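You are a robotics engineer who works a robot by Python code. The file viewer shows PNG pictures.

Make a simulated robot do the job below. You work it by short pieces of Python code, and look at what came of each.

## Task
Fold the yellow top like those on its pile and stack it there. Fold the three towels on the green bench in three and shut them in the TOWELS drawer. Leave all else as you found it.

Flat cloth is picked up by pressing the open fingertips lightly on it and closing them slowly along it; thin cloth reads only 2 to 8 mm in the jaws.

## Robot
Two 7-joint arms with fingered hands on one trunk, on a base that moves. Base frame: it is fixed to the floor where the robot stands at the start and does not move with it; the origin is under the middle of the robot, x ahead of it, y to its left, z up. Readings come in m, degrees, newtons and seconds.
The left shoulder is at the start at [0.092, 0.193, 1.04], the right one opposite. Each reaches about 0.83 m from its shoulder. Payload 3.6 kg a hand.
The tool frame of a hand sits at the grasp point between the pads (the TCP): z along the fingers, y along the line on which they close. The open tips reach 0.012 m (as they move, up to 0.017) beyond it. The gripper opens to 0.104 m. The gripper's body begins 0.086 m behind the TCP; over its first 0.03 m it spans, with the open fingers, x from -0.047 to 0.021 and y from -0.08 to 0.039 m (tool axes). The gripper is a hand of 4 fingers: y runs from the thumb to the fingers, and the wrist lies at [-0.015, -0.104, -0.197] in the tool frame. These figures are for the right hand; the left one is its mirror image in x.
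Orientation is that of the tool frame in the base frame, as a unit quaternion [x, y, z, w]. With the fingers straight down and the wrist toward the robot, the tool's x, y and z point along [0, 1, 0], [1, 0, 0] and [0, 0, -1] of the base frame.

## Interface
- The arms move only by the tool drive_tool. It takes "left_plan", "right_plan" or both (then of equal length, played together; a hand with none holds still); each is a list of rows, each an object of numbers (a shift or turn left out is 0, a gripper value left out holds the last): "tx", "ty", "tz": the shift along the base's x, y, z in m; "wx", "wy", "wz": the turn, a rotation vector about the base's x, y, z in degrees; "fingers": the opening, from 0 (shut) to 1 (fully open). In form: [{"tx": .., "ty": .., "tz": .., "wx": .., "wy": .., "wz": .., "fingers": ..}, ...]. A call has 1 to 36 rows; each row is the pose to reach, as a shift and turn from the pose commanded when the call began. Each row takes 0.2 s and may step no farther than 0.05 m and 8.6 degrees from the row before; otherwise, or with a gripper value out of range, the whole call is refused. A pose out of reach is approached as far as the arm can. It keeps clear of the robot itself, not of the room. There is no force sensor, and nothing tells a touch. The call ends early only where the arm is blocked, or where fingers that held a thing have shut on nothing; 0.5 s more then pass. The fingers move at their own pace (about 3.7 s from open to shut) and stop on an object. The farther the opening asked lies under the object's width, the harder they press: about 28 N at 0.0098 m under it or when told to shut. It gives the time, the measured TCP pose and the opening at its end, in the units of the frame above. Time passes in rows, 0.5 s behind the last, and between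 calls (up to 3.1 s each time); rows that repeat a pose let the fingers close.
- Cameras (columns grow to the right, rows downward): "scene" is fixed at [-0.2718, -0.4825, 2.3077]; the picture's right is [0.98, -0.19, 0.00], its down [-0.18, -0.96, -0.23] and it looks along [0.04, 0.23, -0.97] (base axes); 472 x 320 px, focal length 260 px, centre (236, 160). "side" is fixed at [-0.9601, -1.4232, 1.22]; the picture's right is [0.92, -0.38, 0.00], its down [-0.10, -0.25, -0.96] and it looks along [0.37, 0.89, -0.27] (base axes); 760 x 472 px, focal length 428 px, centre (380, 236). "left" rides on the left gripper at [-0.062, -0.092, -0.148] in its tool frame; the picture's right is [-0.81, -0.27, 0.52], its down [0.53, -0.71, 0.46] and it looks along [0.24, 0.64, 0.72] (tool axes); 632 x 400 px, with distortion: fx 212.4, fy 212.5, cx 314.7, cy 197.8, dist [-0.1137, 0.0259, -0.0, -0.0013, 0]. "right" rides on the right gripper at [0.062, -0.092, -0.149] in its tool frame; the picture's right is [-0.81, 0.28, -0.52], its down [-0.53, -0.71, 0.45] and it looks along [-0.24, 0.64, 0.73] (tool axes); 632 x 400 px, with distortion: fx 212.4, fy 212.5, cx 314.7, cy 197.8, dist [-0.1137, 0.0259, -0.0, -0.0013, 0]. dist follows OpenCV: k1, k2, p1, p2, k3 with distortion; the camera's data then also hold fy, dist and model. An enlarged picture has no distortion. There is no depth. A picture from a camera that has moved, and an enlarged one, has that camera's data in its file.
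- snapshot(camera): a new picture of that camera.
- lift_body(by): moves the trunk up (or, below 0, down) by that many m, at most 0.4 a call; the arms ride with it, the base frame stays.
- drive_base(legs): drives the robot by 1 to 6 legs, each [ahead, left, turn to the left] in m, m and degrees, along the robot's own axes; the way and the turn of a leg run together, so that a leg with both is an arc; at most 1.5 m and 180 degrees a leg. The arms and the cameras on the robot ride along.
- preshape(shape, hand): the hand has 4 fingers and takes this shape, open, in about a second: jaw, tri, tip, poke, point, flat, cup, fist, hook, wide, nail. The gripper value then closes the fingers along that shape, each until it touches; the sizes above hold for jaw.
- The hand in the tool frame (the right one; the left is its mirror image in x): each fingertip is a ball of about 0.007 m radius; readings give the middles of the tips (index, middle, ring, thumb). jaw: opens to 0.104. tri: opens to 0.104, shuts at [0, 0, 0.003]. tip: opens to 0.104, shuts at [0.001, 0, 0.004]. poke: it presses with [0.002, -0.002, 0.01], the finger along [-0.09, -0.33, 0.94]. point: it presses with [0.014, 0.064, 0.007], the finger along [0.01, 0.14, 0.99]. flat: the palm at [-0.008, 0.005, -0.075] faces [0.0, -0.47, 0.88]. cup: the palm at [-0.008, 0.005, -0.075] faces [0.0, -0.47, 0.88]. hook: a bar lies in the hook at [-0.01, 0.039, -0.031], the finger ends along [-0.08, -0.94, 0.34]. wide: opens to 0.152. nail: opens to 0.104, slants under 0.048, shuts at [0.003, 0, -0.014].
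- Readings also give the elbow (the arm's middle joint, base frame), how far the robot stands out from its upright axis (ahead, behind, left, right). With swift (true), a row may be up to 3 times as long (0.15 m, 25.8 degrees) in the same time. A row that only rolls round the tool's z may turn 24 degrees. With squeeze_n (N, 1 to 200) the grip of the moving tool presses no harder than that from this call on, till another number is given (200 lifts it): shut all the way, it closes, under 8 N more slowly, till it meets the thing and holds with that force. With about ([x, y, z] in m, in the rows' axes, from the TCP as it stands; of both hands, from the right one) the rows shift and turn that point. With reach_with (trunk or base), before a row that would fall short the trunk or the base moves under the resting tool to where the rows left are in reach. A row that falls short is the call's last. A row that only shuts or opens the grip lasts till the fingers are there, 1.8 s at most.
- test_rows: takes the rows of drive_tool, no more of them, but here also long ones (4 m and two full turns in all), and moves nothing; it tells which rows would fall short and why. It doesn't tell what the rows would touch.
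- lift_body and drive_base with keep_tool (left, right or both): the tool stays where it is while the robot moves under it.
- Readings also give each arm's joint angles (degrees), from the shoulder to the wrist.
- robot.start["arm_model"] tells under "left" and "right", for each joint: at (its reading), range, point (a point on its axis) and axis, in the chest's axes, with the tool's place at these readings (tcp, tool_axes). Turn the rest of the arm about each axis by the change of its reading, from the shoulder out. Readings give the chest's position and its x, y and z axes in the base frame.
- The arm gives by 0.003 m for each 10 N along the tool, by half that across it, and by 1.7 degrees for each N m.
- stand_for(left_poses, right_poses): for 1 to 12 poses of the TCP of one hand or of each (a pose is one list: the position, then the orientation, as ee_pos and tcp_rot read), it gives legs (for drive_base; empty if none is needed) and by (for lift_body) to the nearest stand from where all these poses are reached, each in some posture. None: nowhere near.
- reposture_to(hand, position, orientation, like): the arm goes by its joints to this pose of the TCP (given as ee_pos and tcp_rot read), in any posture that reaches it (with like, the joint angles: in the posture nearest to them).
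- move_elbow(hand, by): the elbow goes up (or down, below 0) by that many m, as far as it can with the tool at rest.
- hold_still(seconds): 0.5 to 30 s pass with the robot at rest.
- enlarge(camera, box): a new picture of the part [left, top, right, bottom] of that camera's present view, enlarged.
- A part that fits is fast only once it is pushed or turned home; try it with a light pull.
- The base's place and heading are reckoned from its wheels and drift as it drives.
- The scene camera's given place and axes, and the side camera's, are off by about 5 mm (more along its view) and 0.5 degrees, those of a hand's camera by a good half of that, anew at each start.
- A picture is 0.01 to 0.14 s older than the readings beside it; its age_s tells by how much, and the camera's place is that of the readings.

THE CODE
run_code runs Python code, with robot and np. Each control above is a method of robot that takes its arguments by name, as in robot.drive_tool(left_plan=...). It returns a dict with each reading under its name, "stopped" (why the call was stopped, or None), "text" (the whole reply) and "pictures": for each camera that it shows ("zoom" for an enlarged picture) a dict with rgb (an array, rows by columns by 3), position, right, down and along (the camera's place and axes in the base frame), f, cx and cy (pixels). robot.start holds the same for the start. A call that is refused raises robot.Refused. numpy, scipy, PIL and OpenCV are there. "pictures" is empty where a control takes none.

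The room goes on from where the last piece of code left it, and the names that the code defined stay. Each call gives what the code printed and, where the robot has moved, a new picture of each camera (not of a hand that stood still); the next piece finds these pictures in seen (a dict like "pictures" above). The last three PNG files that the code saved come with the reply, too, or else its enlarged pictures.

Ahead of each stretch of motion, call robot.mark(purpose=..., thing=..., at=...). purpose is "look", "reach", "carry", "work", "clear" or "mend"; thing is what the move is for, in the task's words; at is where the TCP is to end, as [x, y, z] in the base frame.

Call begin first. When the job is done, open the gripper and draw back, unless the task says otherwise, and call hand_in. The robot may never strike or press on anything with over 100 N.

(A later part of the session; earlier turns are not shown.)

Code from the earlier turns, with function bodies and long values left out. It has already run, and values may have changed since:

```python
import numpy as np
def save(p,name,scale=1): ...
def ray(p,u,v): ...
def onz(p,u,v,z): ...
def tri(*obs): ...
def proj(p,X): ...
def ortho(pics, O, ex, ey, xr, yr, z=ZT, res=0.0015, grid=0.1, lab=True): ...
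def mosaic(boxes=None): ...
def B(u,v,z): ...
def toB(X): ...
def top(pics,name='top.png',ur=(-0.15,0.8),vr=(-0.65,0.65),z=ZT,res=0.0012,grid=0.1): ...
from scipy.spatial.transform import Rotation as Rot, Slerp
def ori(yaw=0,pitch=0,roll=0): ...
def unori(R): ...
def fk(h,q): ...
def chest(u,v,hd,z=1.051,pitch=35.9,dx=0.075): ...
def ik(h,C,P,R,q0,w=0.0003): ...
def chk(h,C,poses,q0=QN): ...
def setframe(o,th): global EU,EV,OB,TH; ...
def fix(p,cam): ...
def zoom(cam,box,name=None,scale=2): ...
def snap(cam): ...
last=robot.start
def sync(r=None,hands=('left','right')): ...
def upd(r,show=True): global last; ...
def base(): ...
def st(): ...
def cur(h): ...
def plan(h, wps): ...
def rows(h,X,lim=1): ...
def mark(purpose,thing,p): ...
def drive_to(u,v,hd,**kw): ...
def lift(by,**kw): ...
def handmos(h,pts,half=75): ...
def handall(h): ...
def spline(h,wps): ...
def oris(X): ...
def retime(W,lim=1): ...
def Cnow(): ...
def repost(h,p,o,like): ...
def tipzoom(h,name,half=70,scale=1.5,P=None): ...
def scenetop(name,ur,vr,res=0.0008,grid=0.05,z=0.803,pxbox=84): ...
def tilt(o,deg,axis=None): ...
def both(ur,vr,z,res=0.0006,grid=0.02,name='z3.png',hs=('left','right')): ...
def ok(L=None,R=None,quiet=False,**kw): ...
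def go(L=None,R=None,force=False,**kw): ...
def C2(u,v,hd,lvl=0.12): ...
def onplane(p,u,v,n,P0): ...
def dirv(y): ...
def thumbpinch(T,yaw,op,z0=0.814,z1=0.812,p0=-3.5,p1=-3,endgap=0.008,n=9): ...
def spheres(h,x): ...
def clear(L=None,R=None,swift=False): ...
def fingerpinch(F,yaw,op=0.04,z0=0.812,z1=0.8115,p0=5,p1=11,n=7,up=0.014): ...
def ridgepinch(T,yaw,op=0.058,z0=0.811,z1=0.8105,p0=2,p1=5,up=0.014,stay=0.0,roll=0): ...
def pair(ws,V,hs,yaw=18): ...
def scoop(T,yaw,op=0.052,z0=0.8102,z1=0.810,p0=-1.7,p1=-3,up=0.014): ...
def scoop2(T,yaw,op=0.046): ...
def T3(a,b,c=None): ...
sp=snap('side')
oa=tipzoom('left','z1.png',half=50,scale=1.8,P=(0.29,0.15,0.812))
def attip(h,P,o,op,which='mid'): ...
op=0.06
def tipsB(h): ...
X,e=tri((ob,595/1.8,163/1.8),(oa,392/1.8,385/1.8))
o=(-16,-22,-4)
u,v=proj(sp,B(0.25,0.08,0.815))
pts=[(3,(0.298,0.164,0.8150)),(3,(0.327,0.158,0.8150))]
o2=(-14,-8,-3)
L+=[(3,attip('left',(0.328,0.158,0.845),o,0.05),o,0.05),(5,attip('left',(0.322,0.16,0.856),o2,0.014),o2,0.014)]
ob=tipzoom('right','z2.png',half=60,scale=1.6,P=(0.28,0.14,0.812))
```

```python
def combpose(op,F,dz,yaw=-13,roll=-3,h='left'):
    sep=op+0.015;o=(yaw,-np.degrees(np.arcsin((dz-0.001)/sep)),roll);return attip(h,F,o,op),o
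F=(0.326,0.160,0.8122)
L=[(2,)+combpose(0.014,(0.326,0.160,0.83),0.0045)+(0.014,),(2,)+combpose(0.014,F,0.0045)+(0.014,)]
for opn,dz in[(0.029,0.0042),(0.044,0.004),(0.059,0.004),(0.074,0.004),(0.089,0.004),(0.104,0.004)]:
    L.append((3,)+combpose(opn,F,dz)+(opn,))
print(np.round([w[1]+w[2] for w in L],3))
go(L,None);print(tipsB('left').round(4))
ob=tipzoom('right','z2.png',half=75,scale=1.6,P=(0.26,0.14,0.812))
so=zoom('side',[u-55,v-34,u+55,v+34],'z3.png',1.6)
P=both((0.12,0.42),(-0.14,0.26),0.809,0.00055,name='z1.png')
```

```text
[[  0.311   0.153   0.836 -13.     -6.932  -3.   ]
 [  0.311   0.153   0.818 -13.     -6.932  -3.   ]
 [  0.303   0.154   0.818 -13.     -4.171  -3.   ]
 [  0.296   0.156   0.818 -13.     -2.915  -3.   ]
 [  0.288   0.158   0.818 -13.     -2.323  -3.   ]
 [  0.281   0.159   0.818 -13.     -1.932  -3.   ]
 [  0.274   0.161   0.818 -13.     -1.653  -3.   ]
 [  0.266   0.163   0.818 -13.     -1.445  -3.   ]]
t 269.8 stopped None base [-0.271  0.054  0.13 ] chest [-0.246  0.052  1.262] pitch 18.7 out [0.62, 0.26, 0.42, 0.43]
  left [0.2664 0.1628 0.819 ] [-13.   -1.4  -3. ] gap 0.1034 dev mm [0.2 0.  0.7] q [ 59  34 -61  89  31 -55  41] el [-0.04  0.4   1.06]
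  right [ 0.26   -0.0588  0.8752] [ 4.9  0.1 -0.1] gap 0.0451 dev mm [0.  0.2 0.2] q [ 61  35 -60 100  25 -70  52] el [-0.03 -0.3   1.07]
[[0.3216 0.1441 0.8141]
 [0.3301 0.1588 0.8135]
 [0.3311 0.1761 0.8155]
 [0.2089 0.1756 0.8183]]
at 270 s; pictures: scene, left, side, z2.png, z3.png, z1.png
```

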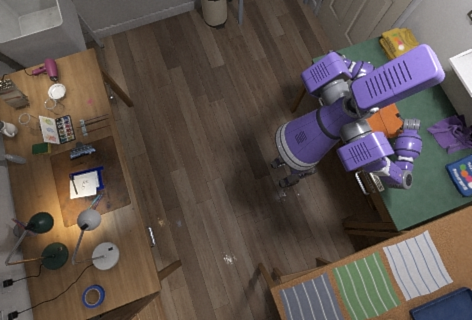

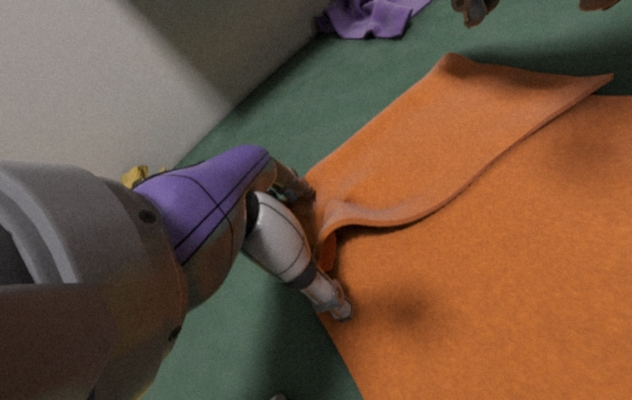

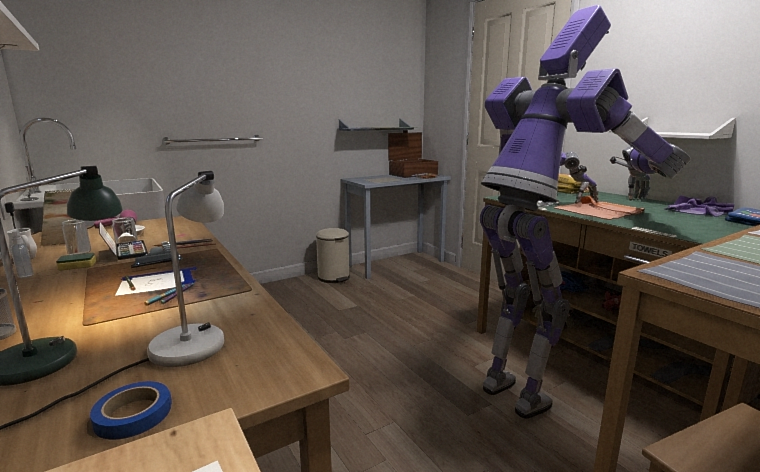

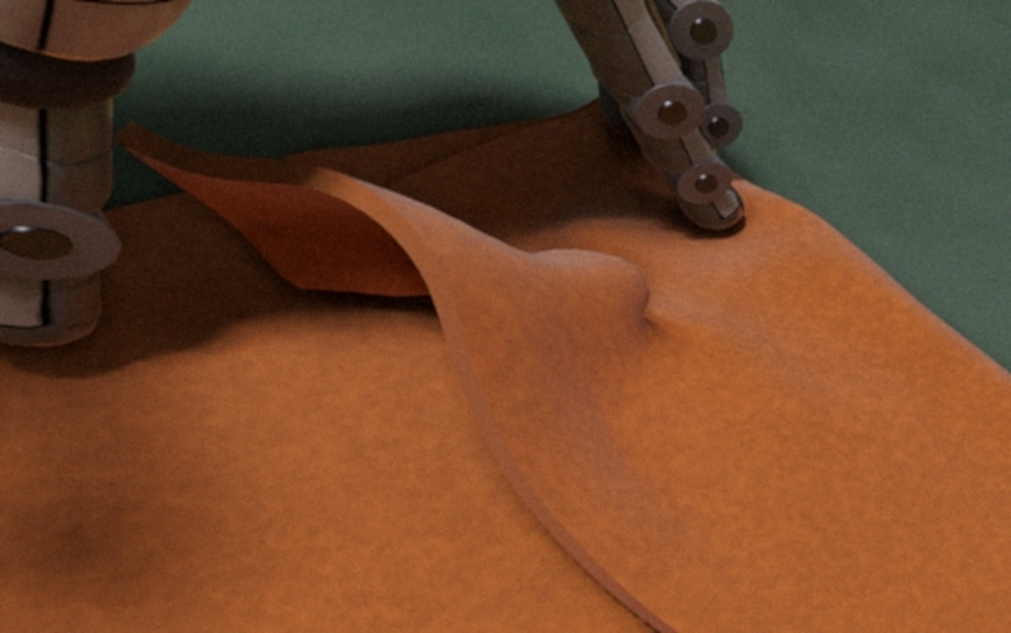

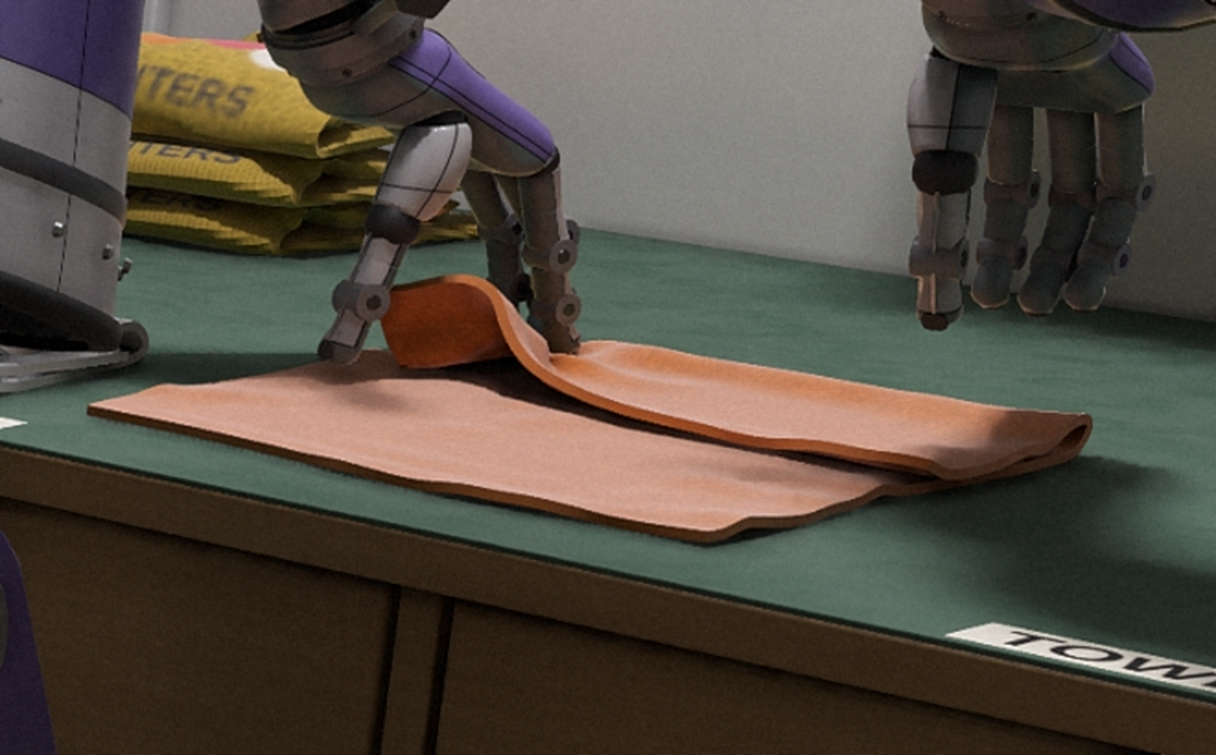

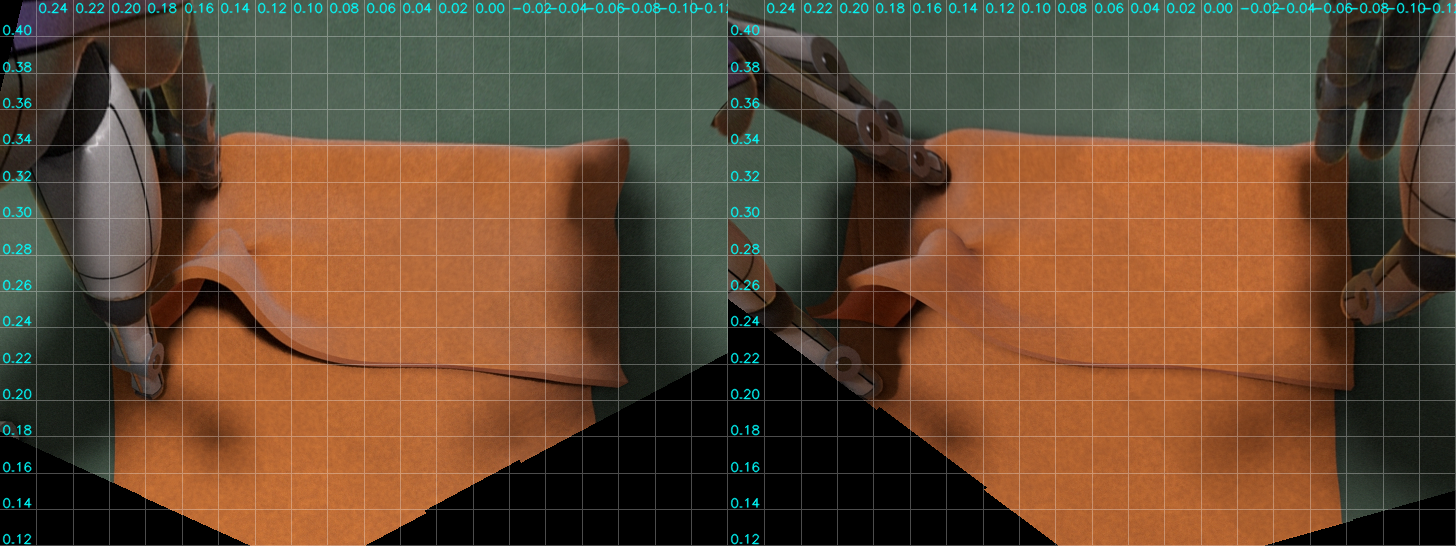

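```python
oa=tipzoom('left','z1.png',half=65,scale=1.8,P=(0.255,0.16,0.82));ob=tipzoom('right','z2.png',half=50,scale=1.8,P=(0.25,0.16,0.82))
u,v=proj(sp,B(0.25,0.15,0.82));so=zoom('side',[u-32,v-20,u+32,v+20],'z3.png',1.4)
```

```text
at 270 s; pictures: z1.png, z2.png, z3.png
```

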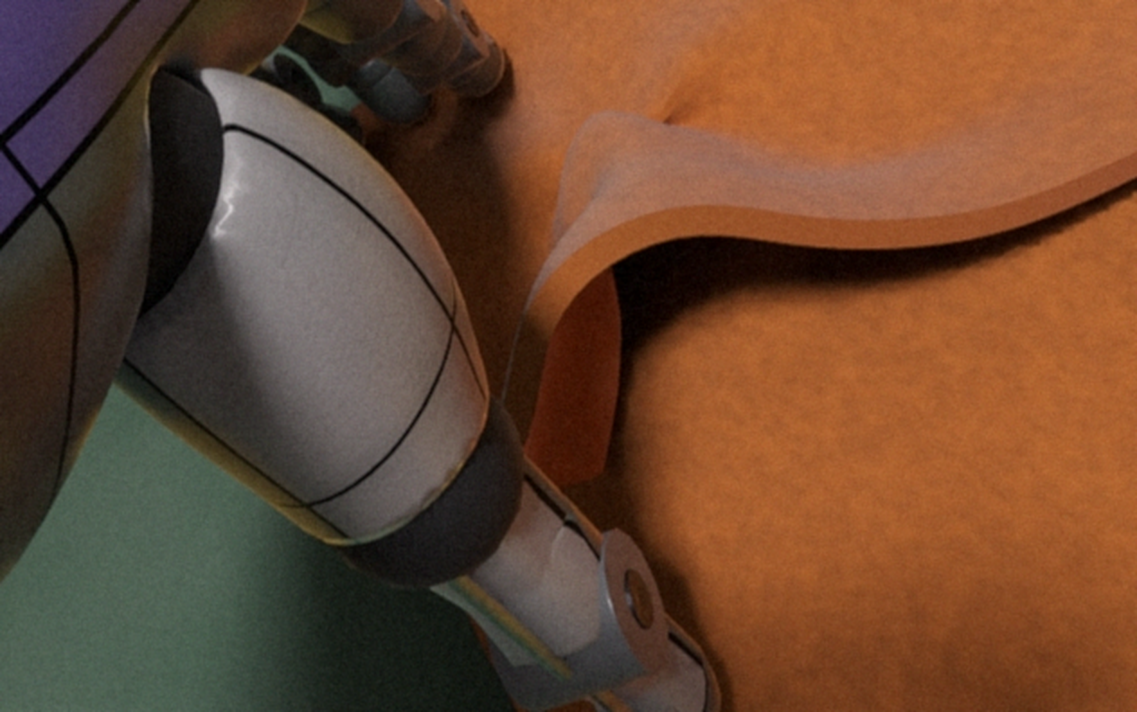

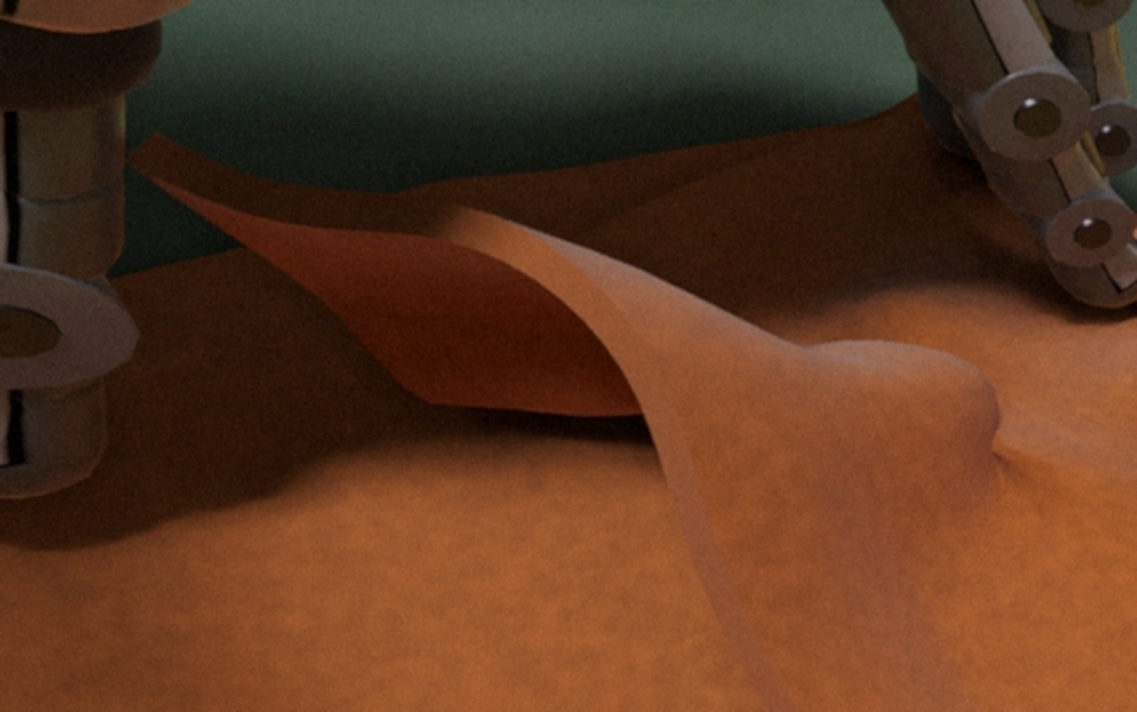

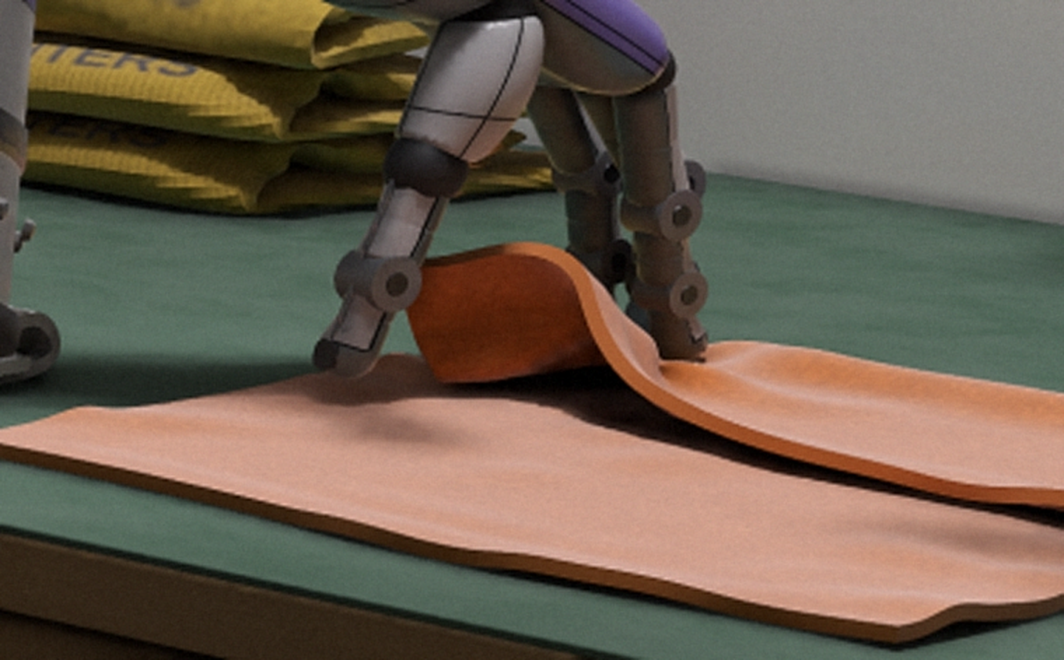

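```python
o3=(-18,0,-3)
L=[(2,attip('left',(0.203,0.177,0.828),(-14,-1,-3),0.098,'thumb'),(-14,-1,-3),0.098),(6,attip('left',(0.198,0.180,0.836),o3,0.066,'thumb'),o3,0.066)]
go(L,None);print(tipsB('left').round(4))
oa=tipzoom('left','z1.png',half=65,scale=1.6,P=(0.245,0.16,0.82));ob=tipzoom('right','z2.png',half=60,scale=1.6,P=(0.25,0.16,0.82))
so=zoom('side',[u-32,v-20,u+32,v+20],'z3.png',1.4)
```

```text
t 271.9 stopped None base [-0.271  0.054  0.13 ] chest [-0.246  0.052  1.262] pitch 18.8 out [0.6, 0.26, 0.45, 0.43]
  left [0.2374 0.1678 0.8382] [-18.   -0.2  -2.9] gap 0.0697 dev mm [ 0.3  0.4 -0.3] q [ 58  41 -62  99  33 -55  40] el [-0.06  0.43  1.07]
  right [ 0.2601 -0.0588  0.8752] [ 4.9  0.1 -0.1] gap 0.0451 dev mm [0.1 0.2 0.2] q [ 61  35 -60 100  25 -70  52] el [-0.03 -0.3   1.07]
[[0.2742 0.1495 0.8347]
 [0.2801 0.1656 0.833 ]
 [0.2842 0.1817 0.8369]
 [0.1977 0.181  0.8356]]
at 272 s; pictures: scene, left, side, z1.png, z2.png, z3.png
```

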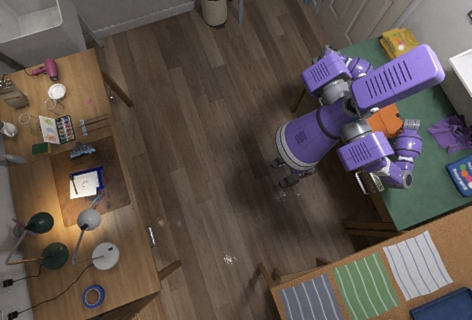

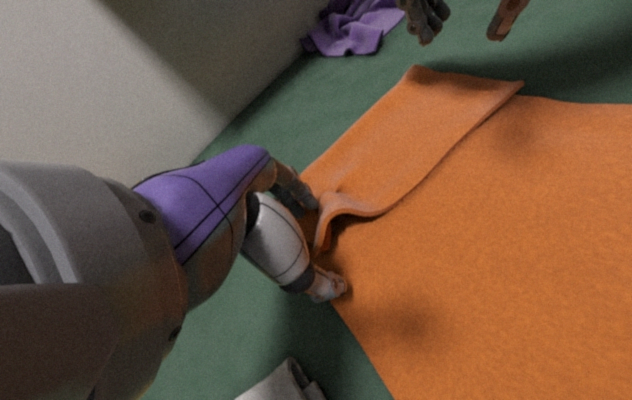

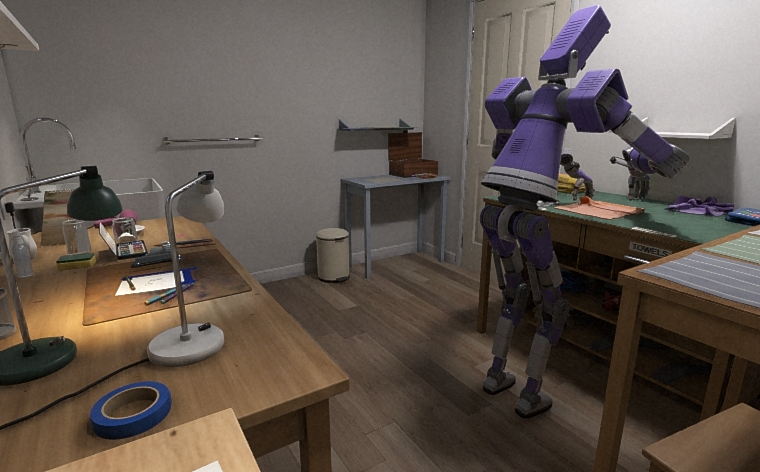

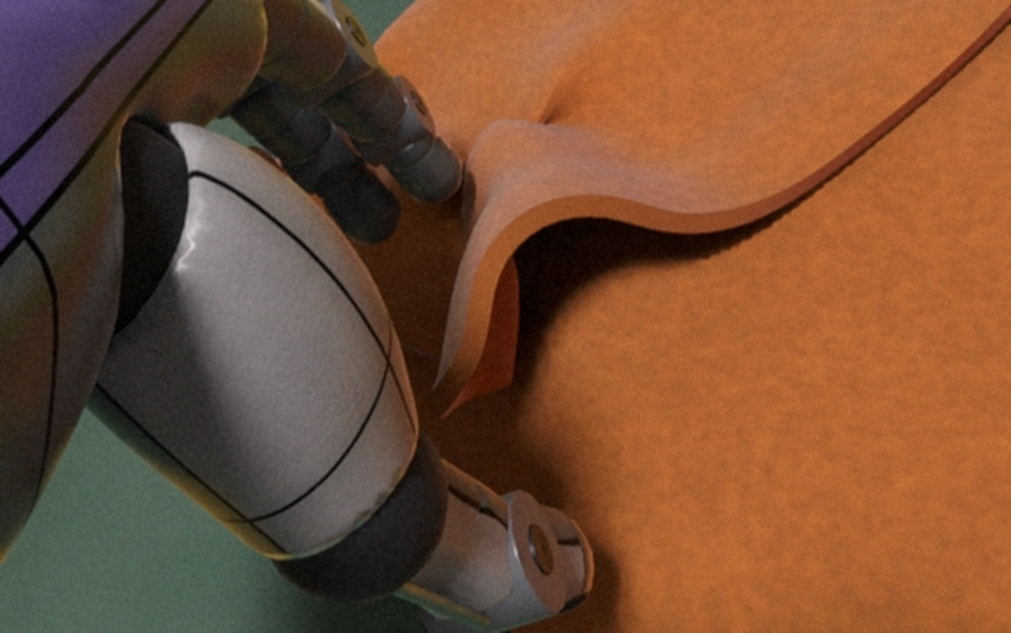

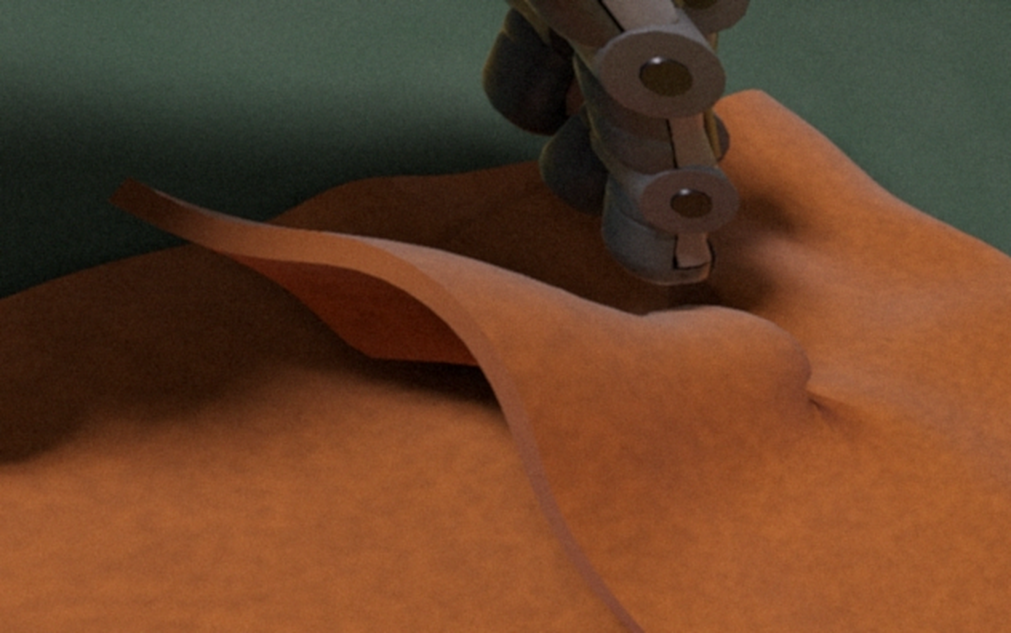

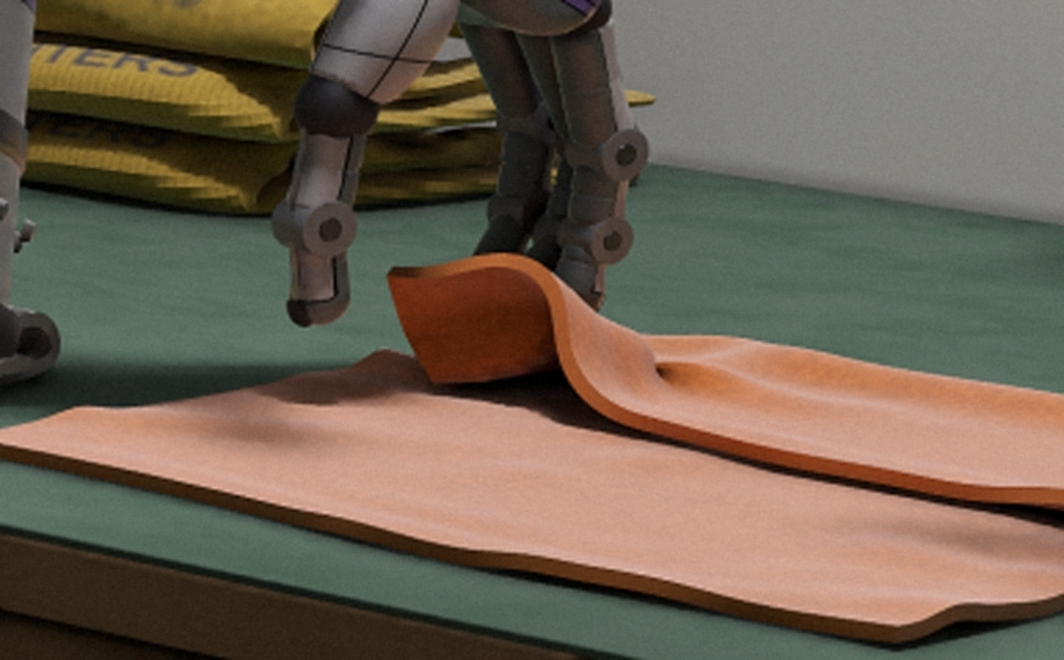

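```python
def T3(a,b,c=None,s=(1.6,1.6,1.4)):
    obs=[(oa,a[0]/s[0],a[1]/s[0]),(ob,b[0]/s[1],b[1]/s[1])]
    X,e=tri(*obs);print('hands',toB(X).round(4),e,end=' ')
    if c is not None:
        X,e=tri(*(obs+[(so,c[0]/s[2],c[1]/s[2])]));print('all',toB(X).round(4),e,end='')
    print()
T3((440,400),(120,192),(390,270))
T3((512,385),(372,358),(432,382))
T3((500,245),(370,252),(500,258))
T3((548,122),(812,400),(660,370))
P=both((0.12,0.42),(-0.14,0.26),0.812,0.00055,name='z1.png')
```

```text
hands [0.2262 0.1766 0.8433] [0.0007, 0.0007] all [0.2268 0.1798 0.8402] [0.0029, 0.0012, 0.0033]
hands [0.2384 0.1699 0.8081] [0.0005, 0.0005] all [0.2385 0.1713 0.8069] [0.0014, 0.0009, 0.0018]
hands [0.2357 0.1502 0.8505] [0.001, 0.001] all [0.2362 0.1526 0.8477] [0.0026, 0.0016, 0.003]
hands [0.2777 0.1236 0.8135] [0.0008, 0.0008] all [0.2764 0.1245 0.8144] [0.001, 0.0019, 0.0024]
at 272 s; pictures: z1.png
```

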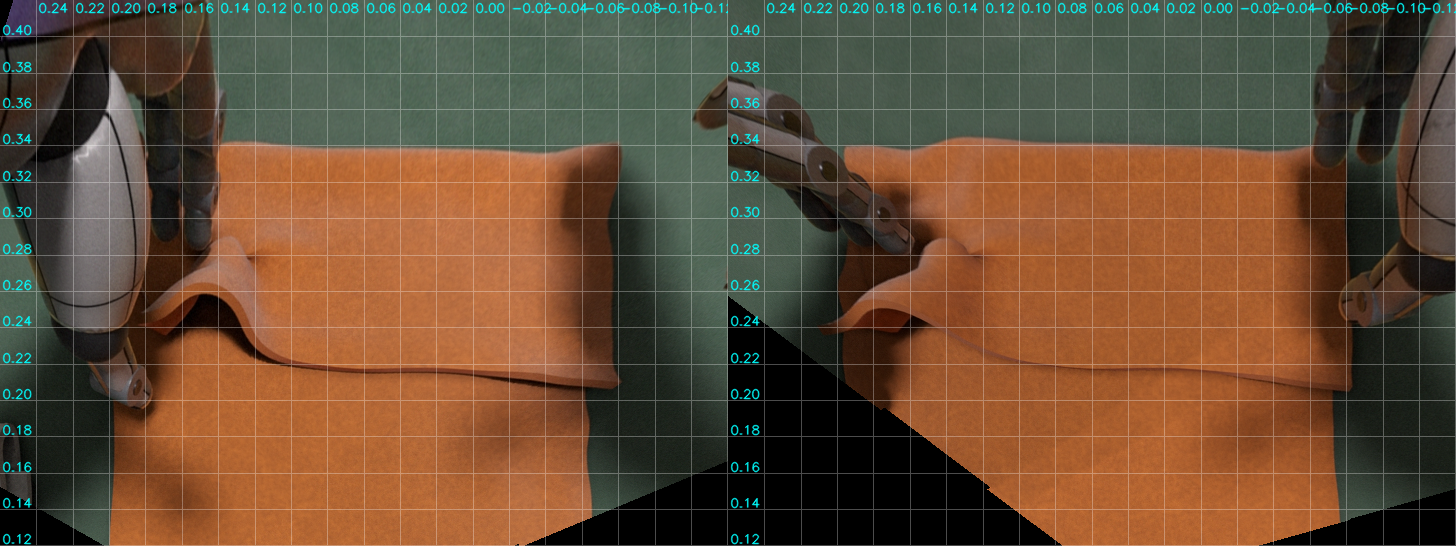

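```python
aR,wR,bR=scoop2((0.297,-0.046),3)
R=[(6,)+wR[0][1:],(3,)+wR[1][1:],(6,),(5,)]
o4=(-6,0,-3)
L=[(6,(0.234,0.166,0.838),(-8,0,-3),0.035),(7,(0.233,0.166,0.838),(-4,0,-3),0),(2,(0.230,0.172,0.838),(-6,8,-3),0),(5,(0.220,0.198,0.829),(-16,32,0),0)]
clear(L,R)
go(L,R,squeeze_n=20);print(tipsB('left').round(4),last['left_fingertips'])
ob=tipzoom('right','z2.png',half=60,scale=1.6,P=(0.25,0.16,0.82))
u,v=proj(sp,B(0.23,0.08,0.815));so=zoom('side',[u-55,v-34,u+55,v+34],'z3.png',1.6)
```

```text
clearance {('left', 'bench'): (0.034, 19), ('right', 'bench'): (0.035, 8)}
t 276.4 stopped None base [-0.271  0.054  0.13 ] chest [-0.246  0.052  1.262] pitch 18.8 out [0.67, 0.26, 0.48, 0.36]
  left [0.2201 0.1982 0.8286] [-16.2  32.1   0.1] gap 0.0 dev mm [ 0.1  0.2 -0.4] q [ 28  45 -48 105 -32 -29  78] el [-0.17  0.45  1.02]
  right [ 0.3276 -0.0438  0.8145] [ 3.2 -4.6  0.1] gap 0.0467 dev mm [0.6 0.6 2.2] q [ 67  21 -62  68  30 -59  44] el [ 0.01 -0.23  1.07]
[[0.2235 0.1901 0.827 ]
 [0.2208 0.2093 0.8265]
 [0.2275 0.2258 0.8277]
 [0.2184 0.2008 0.8245]] [[-0.0069, 0.0038, 0.0043], [0.0108, -0.0032, 0.0005], [0.0285, -0.001, 0.0005], [0.002, -0.0042, 0.0022]]
Traceback (most recent call last):
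  File "code106", line 7, in <module>
    ob=tipzoom('right','z2.png',half=60,scale=1.6,P=(0.25,0.16,0.82))
  File "code13", line 5, in tipzoom
    p=snap(h);u,v=proj(p,last[h+'_ee_pos'] if P is None else B(*P));return zoom(h,[max(0,u-half*1.58),max(0,v-half),min(632,u+half*1.58),min(400,v+half)],name,scale)
                                                                           ~~~~^^^^^^^^^^^^^^^^^^^^^^^^^^^^^^^^^^^^^^^^^^^^^^^^^^^^^^^^^^^^^^^^^^^^^^^^^^^^^^^^^^^^^^
  File "code9", line 15, in zoom
    z=fix(robot.enlarge(camera=cam,box=[int(x) for x in box])['pictures']['zoom'],cam)
          ~~~~~~~~~~~~~^^^^^^^^^^^^^^^^^^^^^^^^^^^^^^^^^^^^^^
Refused: -54 is not a number from 0 to 632
at 276 s; pictures: scene, right, left, side
```

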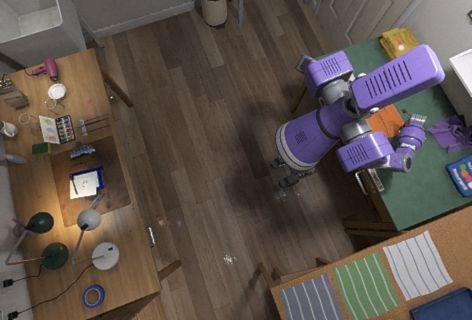

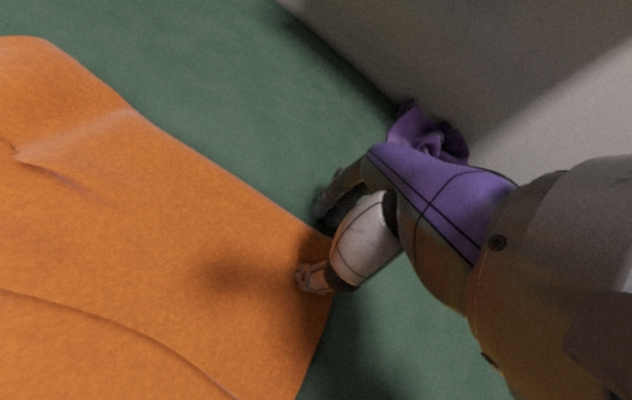

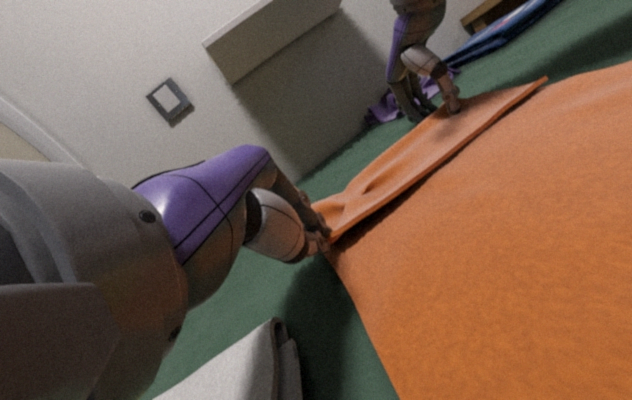

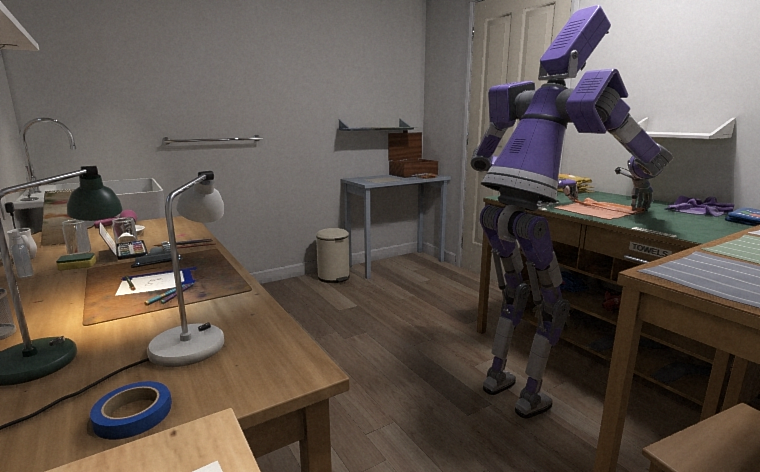

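```python
oa=tipzoom('left','z1.png',half=65,scale=1.8,P=(0.25,0.17,0.82))
P=both((0.12,0.42),(-0.14,0.26),0.810,0.00055,name='z2.png')
u,v=proj(sp,B(0.23,0.08,0.815));so=zoom('side',[u-55,v-34,u+55,v+34],'z3.png',1.6)
```

```text
at 276 s; pictures: z1.png, z2.png, z3.png
```

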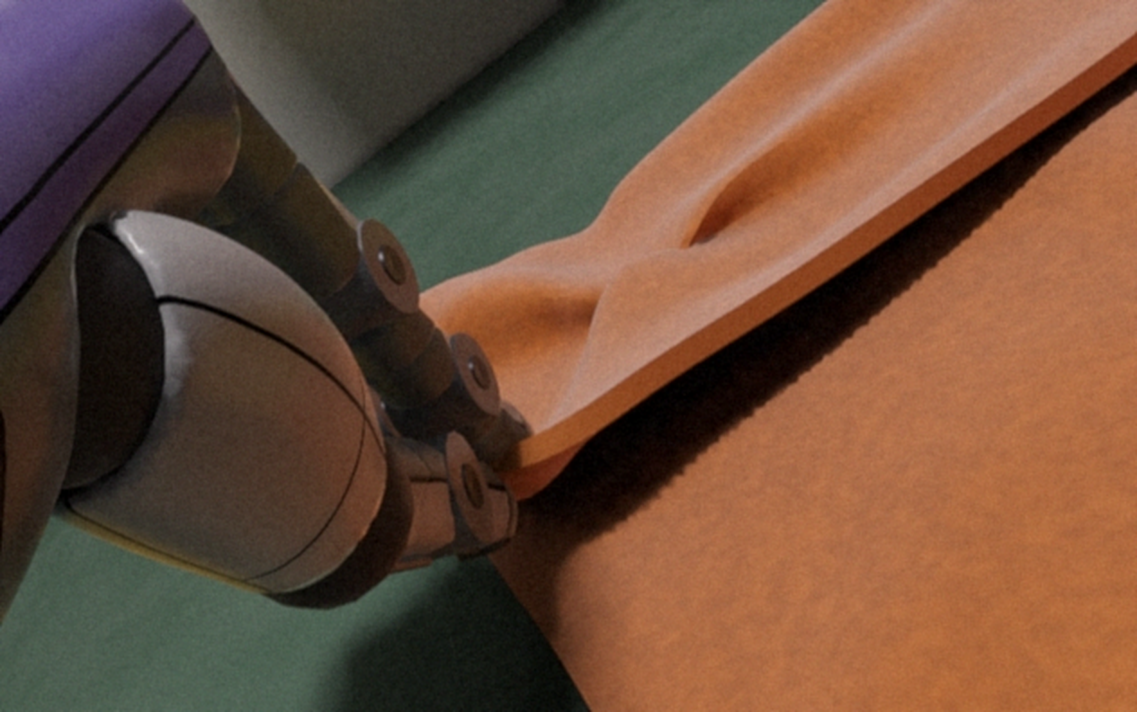

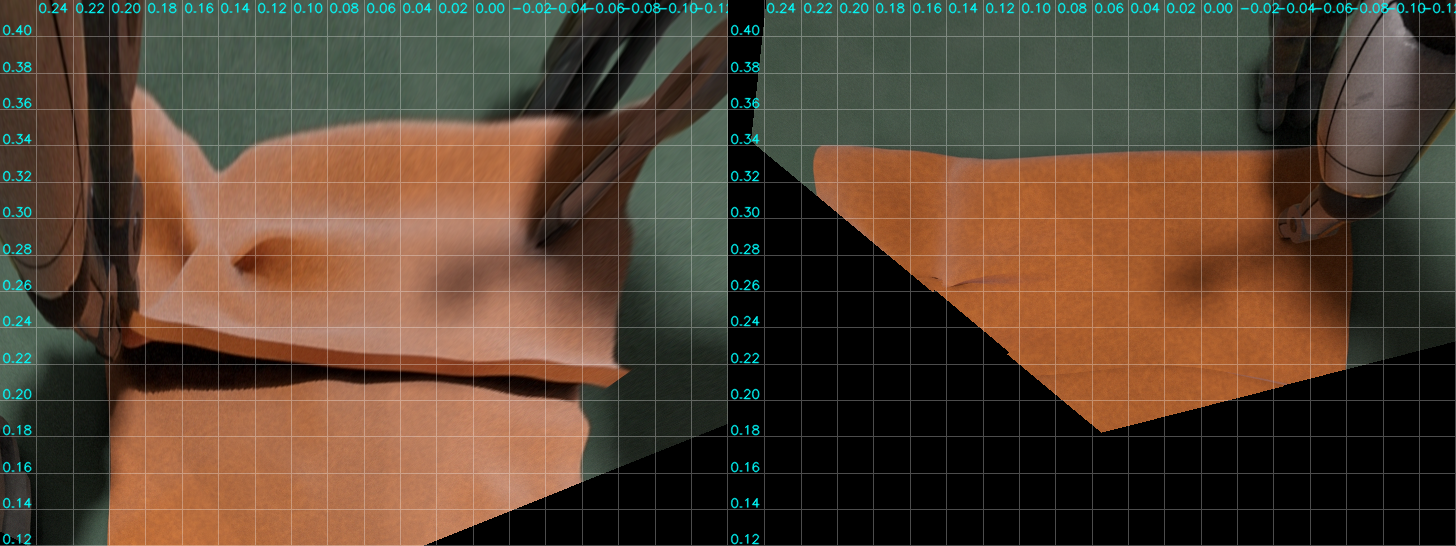

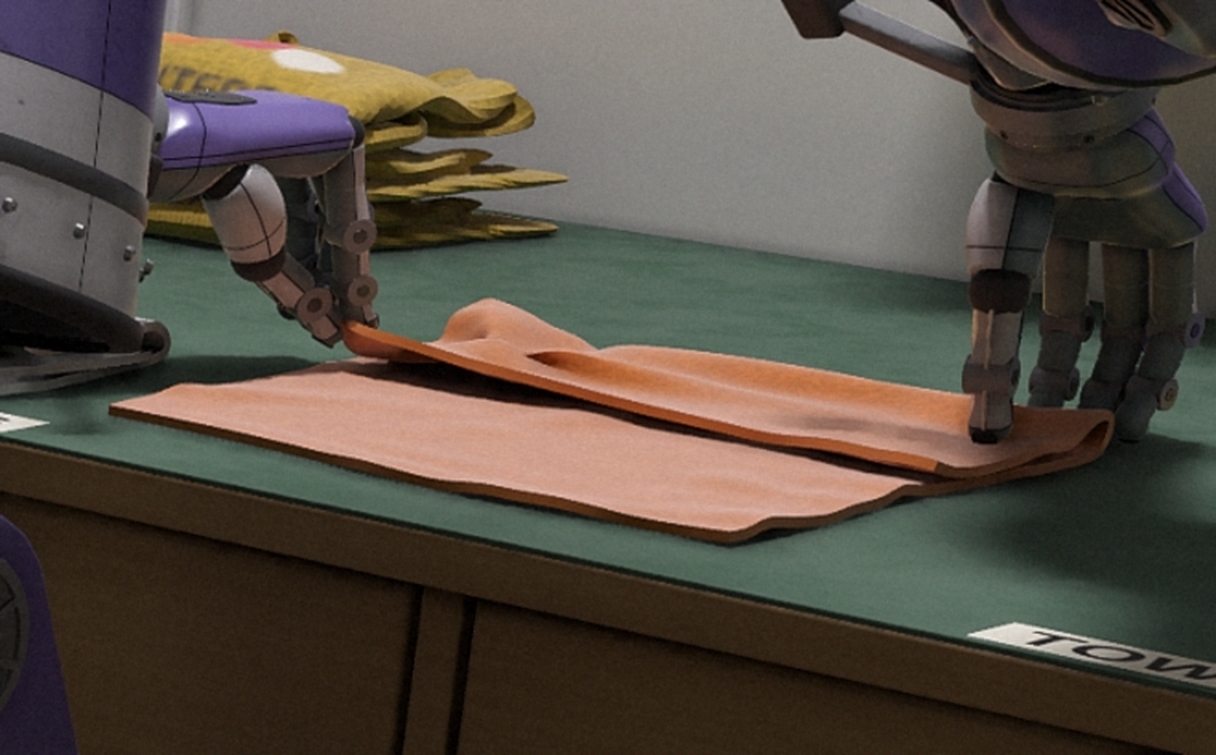

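```python
L=[(2,(0.210,0.198,0.827),(-14,34,0),0),(3,(0.205,0.198,0.830),(-13,32,0),0.016),(2,(0.19,0.198,0.834),(-12,27,0),0.024),(2,(0.20,0.194,0.862),(-10,17,0),0.034),(4,(0.30,0.178,0.864),(-5,-3,0),0.046)]
go(L,None)
P=both((0.16,0.42),(-0.14,0.26),0.810,0.00055,name='z2.png')
so=zoom('side',[u-55,v-34,u+55,v+34],'z3.png',1.6)
```

```text
t 279.6 stopped None base [-0.271  0.054  0.13 ] chest [-0.246  0.052  1.262] pitch 18.7 out [0.67, 0.26, 0.41, 0.36]
  left [0.3001 0.1774 0.8638] [-5.3 -3.3 -0.3] gap 0.0451 dev mm [ 0.1 -0.6 -0.2] q [ 63  30 -56  87  30 -67  42] el [-0.02  0.38  1.07]
  right [ 0.3282 -0.0443  0.8147] [ 3.2 -4.6  0.1] gap 0.0467 dev mm [1.3 0.2 2.4] q [ 67  21 -62  68  30 -59  44] el [ 0.01 -0.23  1.07]
at 280 s; pictures: scene, left, side, z2.png, z3.png
```

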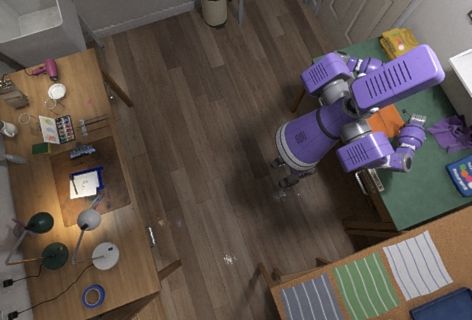

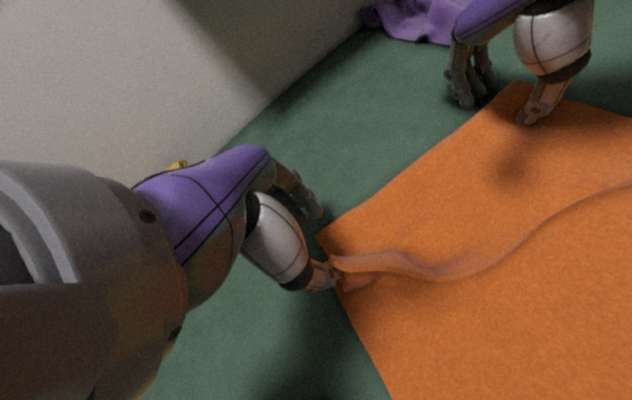

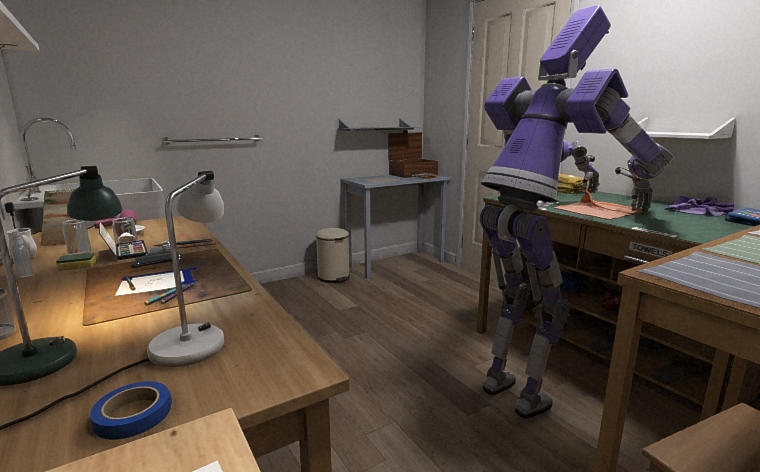

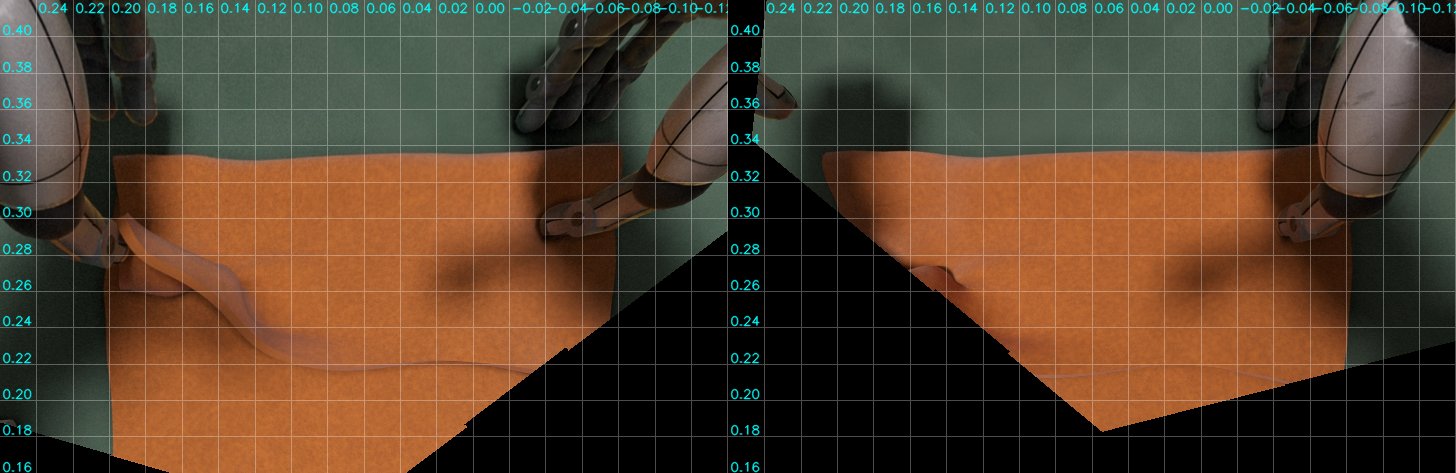

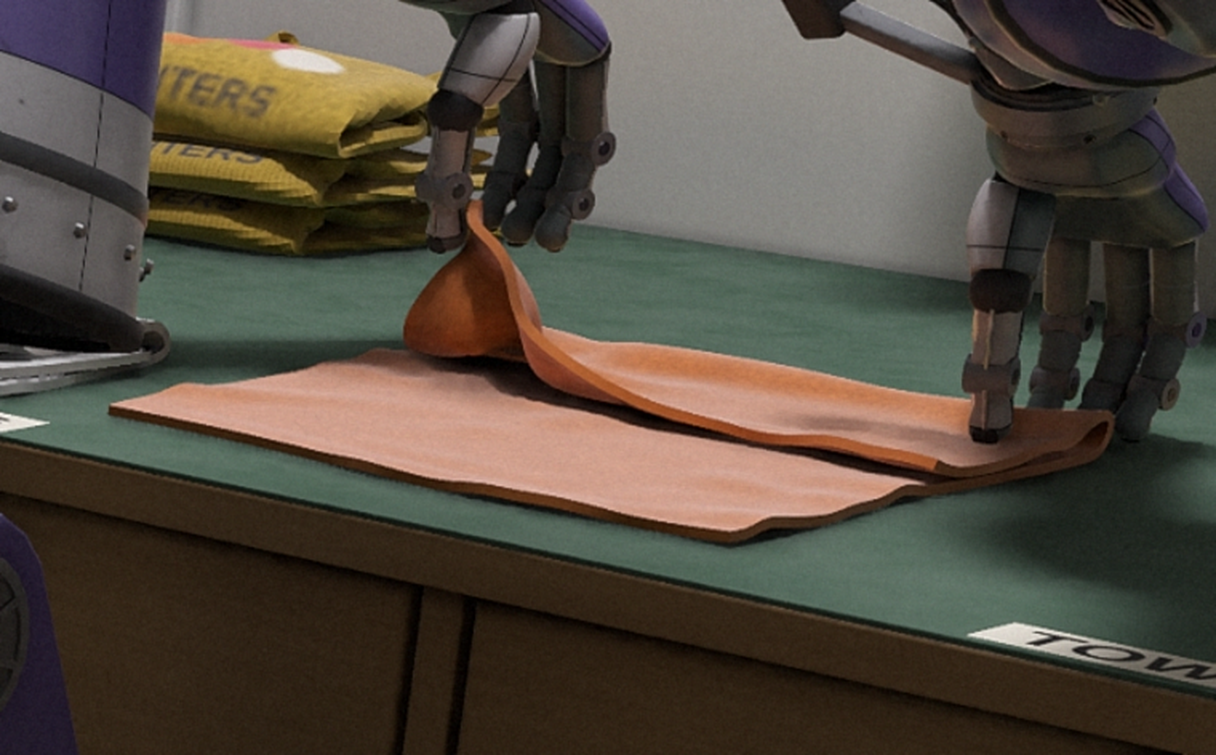

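```python
L=[(3,(0.235,0.190,0.852),(-8,-6,0),0.046),(3,(0.185,0.197,0.830),(-10,-10,0),0.046),(2,(0.155,0.200,0.829),(-10,-10,0),0.046),(3,(0.165,0.195,0.878),(-8,-6,0),0.046),(3,(0.255,0.180,0.882),(-6,-4,0),0.046)]
clear(L,None)
go(L,None)
P=both((0.16,0.42),(-0.14,0.26),0.810,0.00055,name='z2.png')
so=zoom('side',[u-55,v-34,u+55,v+34],'z3.png',1.6)
```

```text
clearance {('left', 'bench'): (0.048, 7)}
t 283.2 stopped None base [-0.271  0.054  0.13 ] chest [-0.246  0.052  1.262] pitch 18.8 out [0.67, 0.26, 0.43, 0.36]
  left [0.2553 0.1796 0.8818] [-6.3 -4.3  0. ] gap 0.0454 dev mm [ 0.3 -0.4 -0.2] q [ 61  36 -55 100  31 -73  45] el [-0.04  0.41  1.07]
  right [ 0.3282 -0.044   0.8144] [ 3.2 -4.7  0. ] gap 0.047 dev mm [1.2 0.5 2.1] q [ 67  21 -62  68  29 -59  44] el [ 0.01 -0.23  1.07]
at 283 s; pictures: scene, left, side, z2.png, z3.png
```

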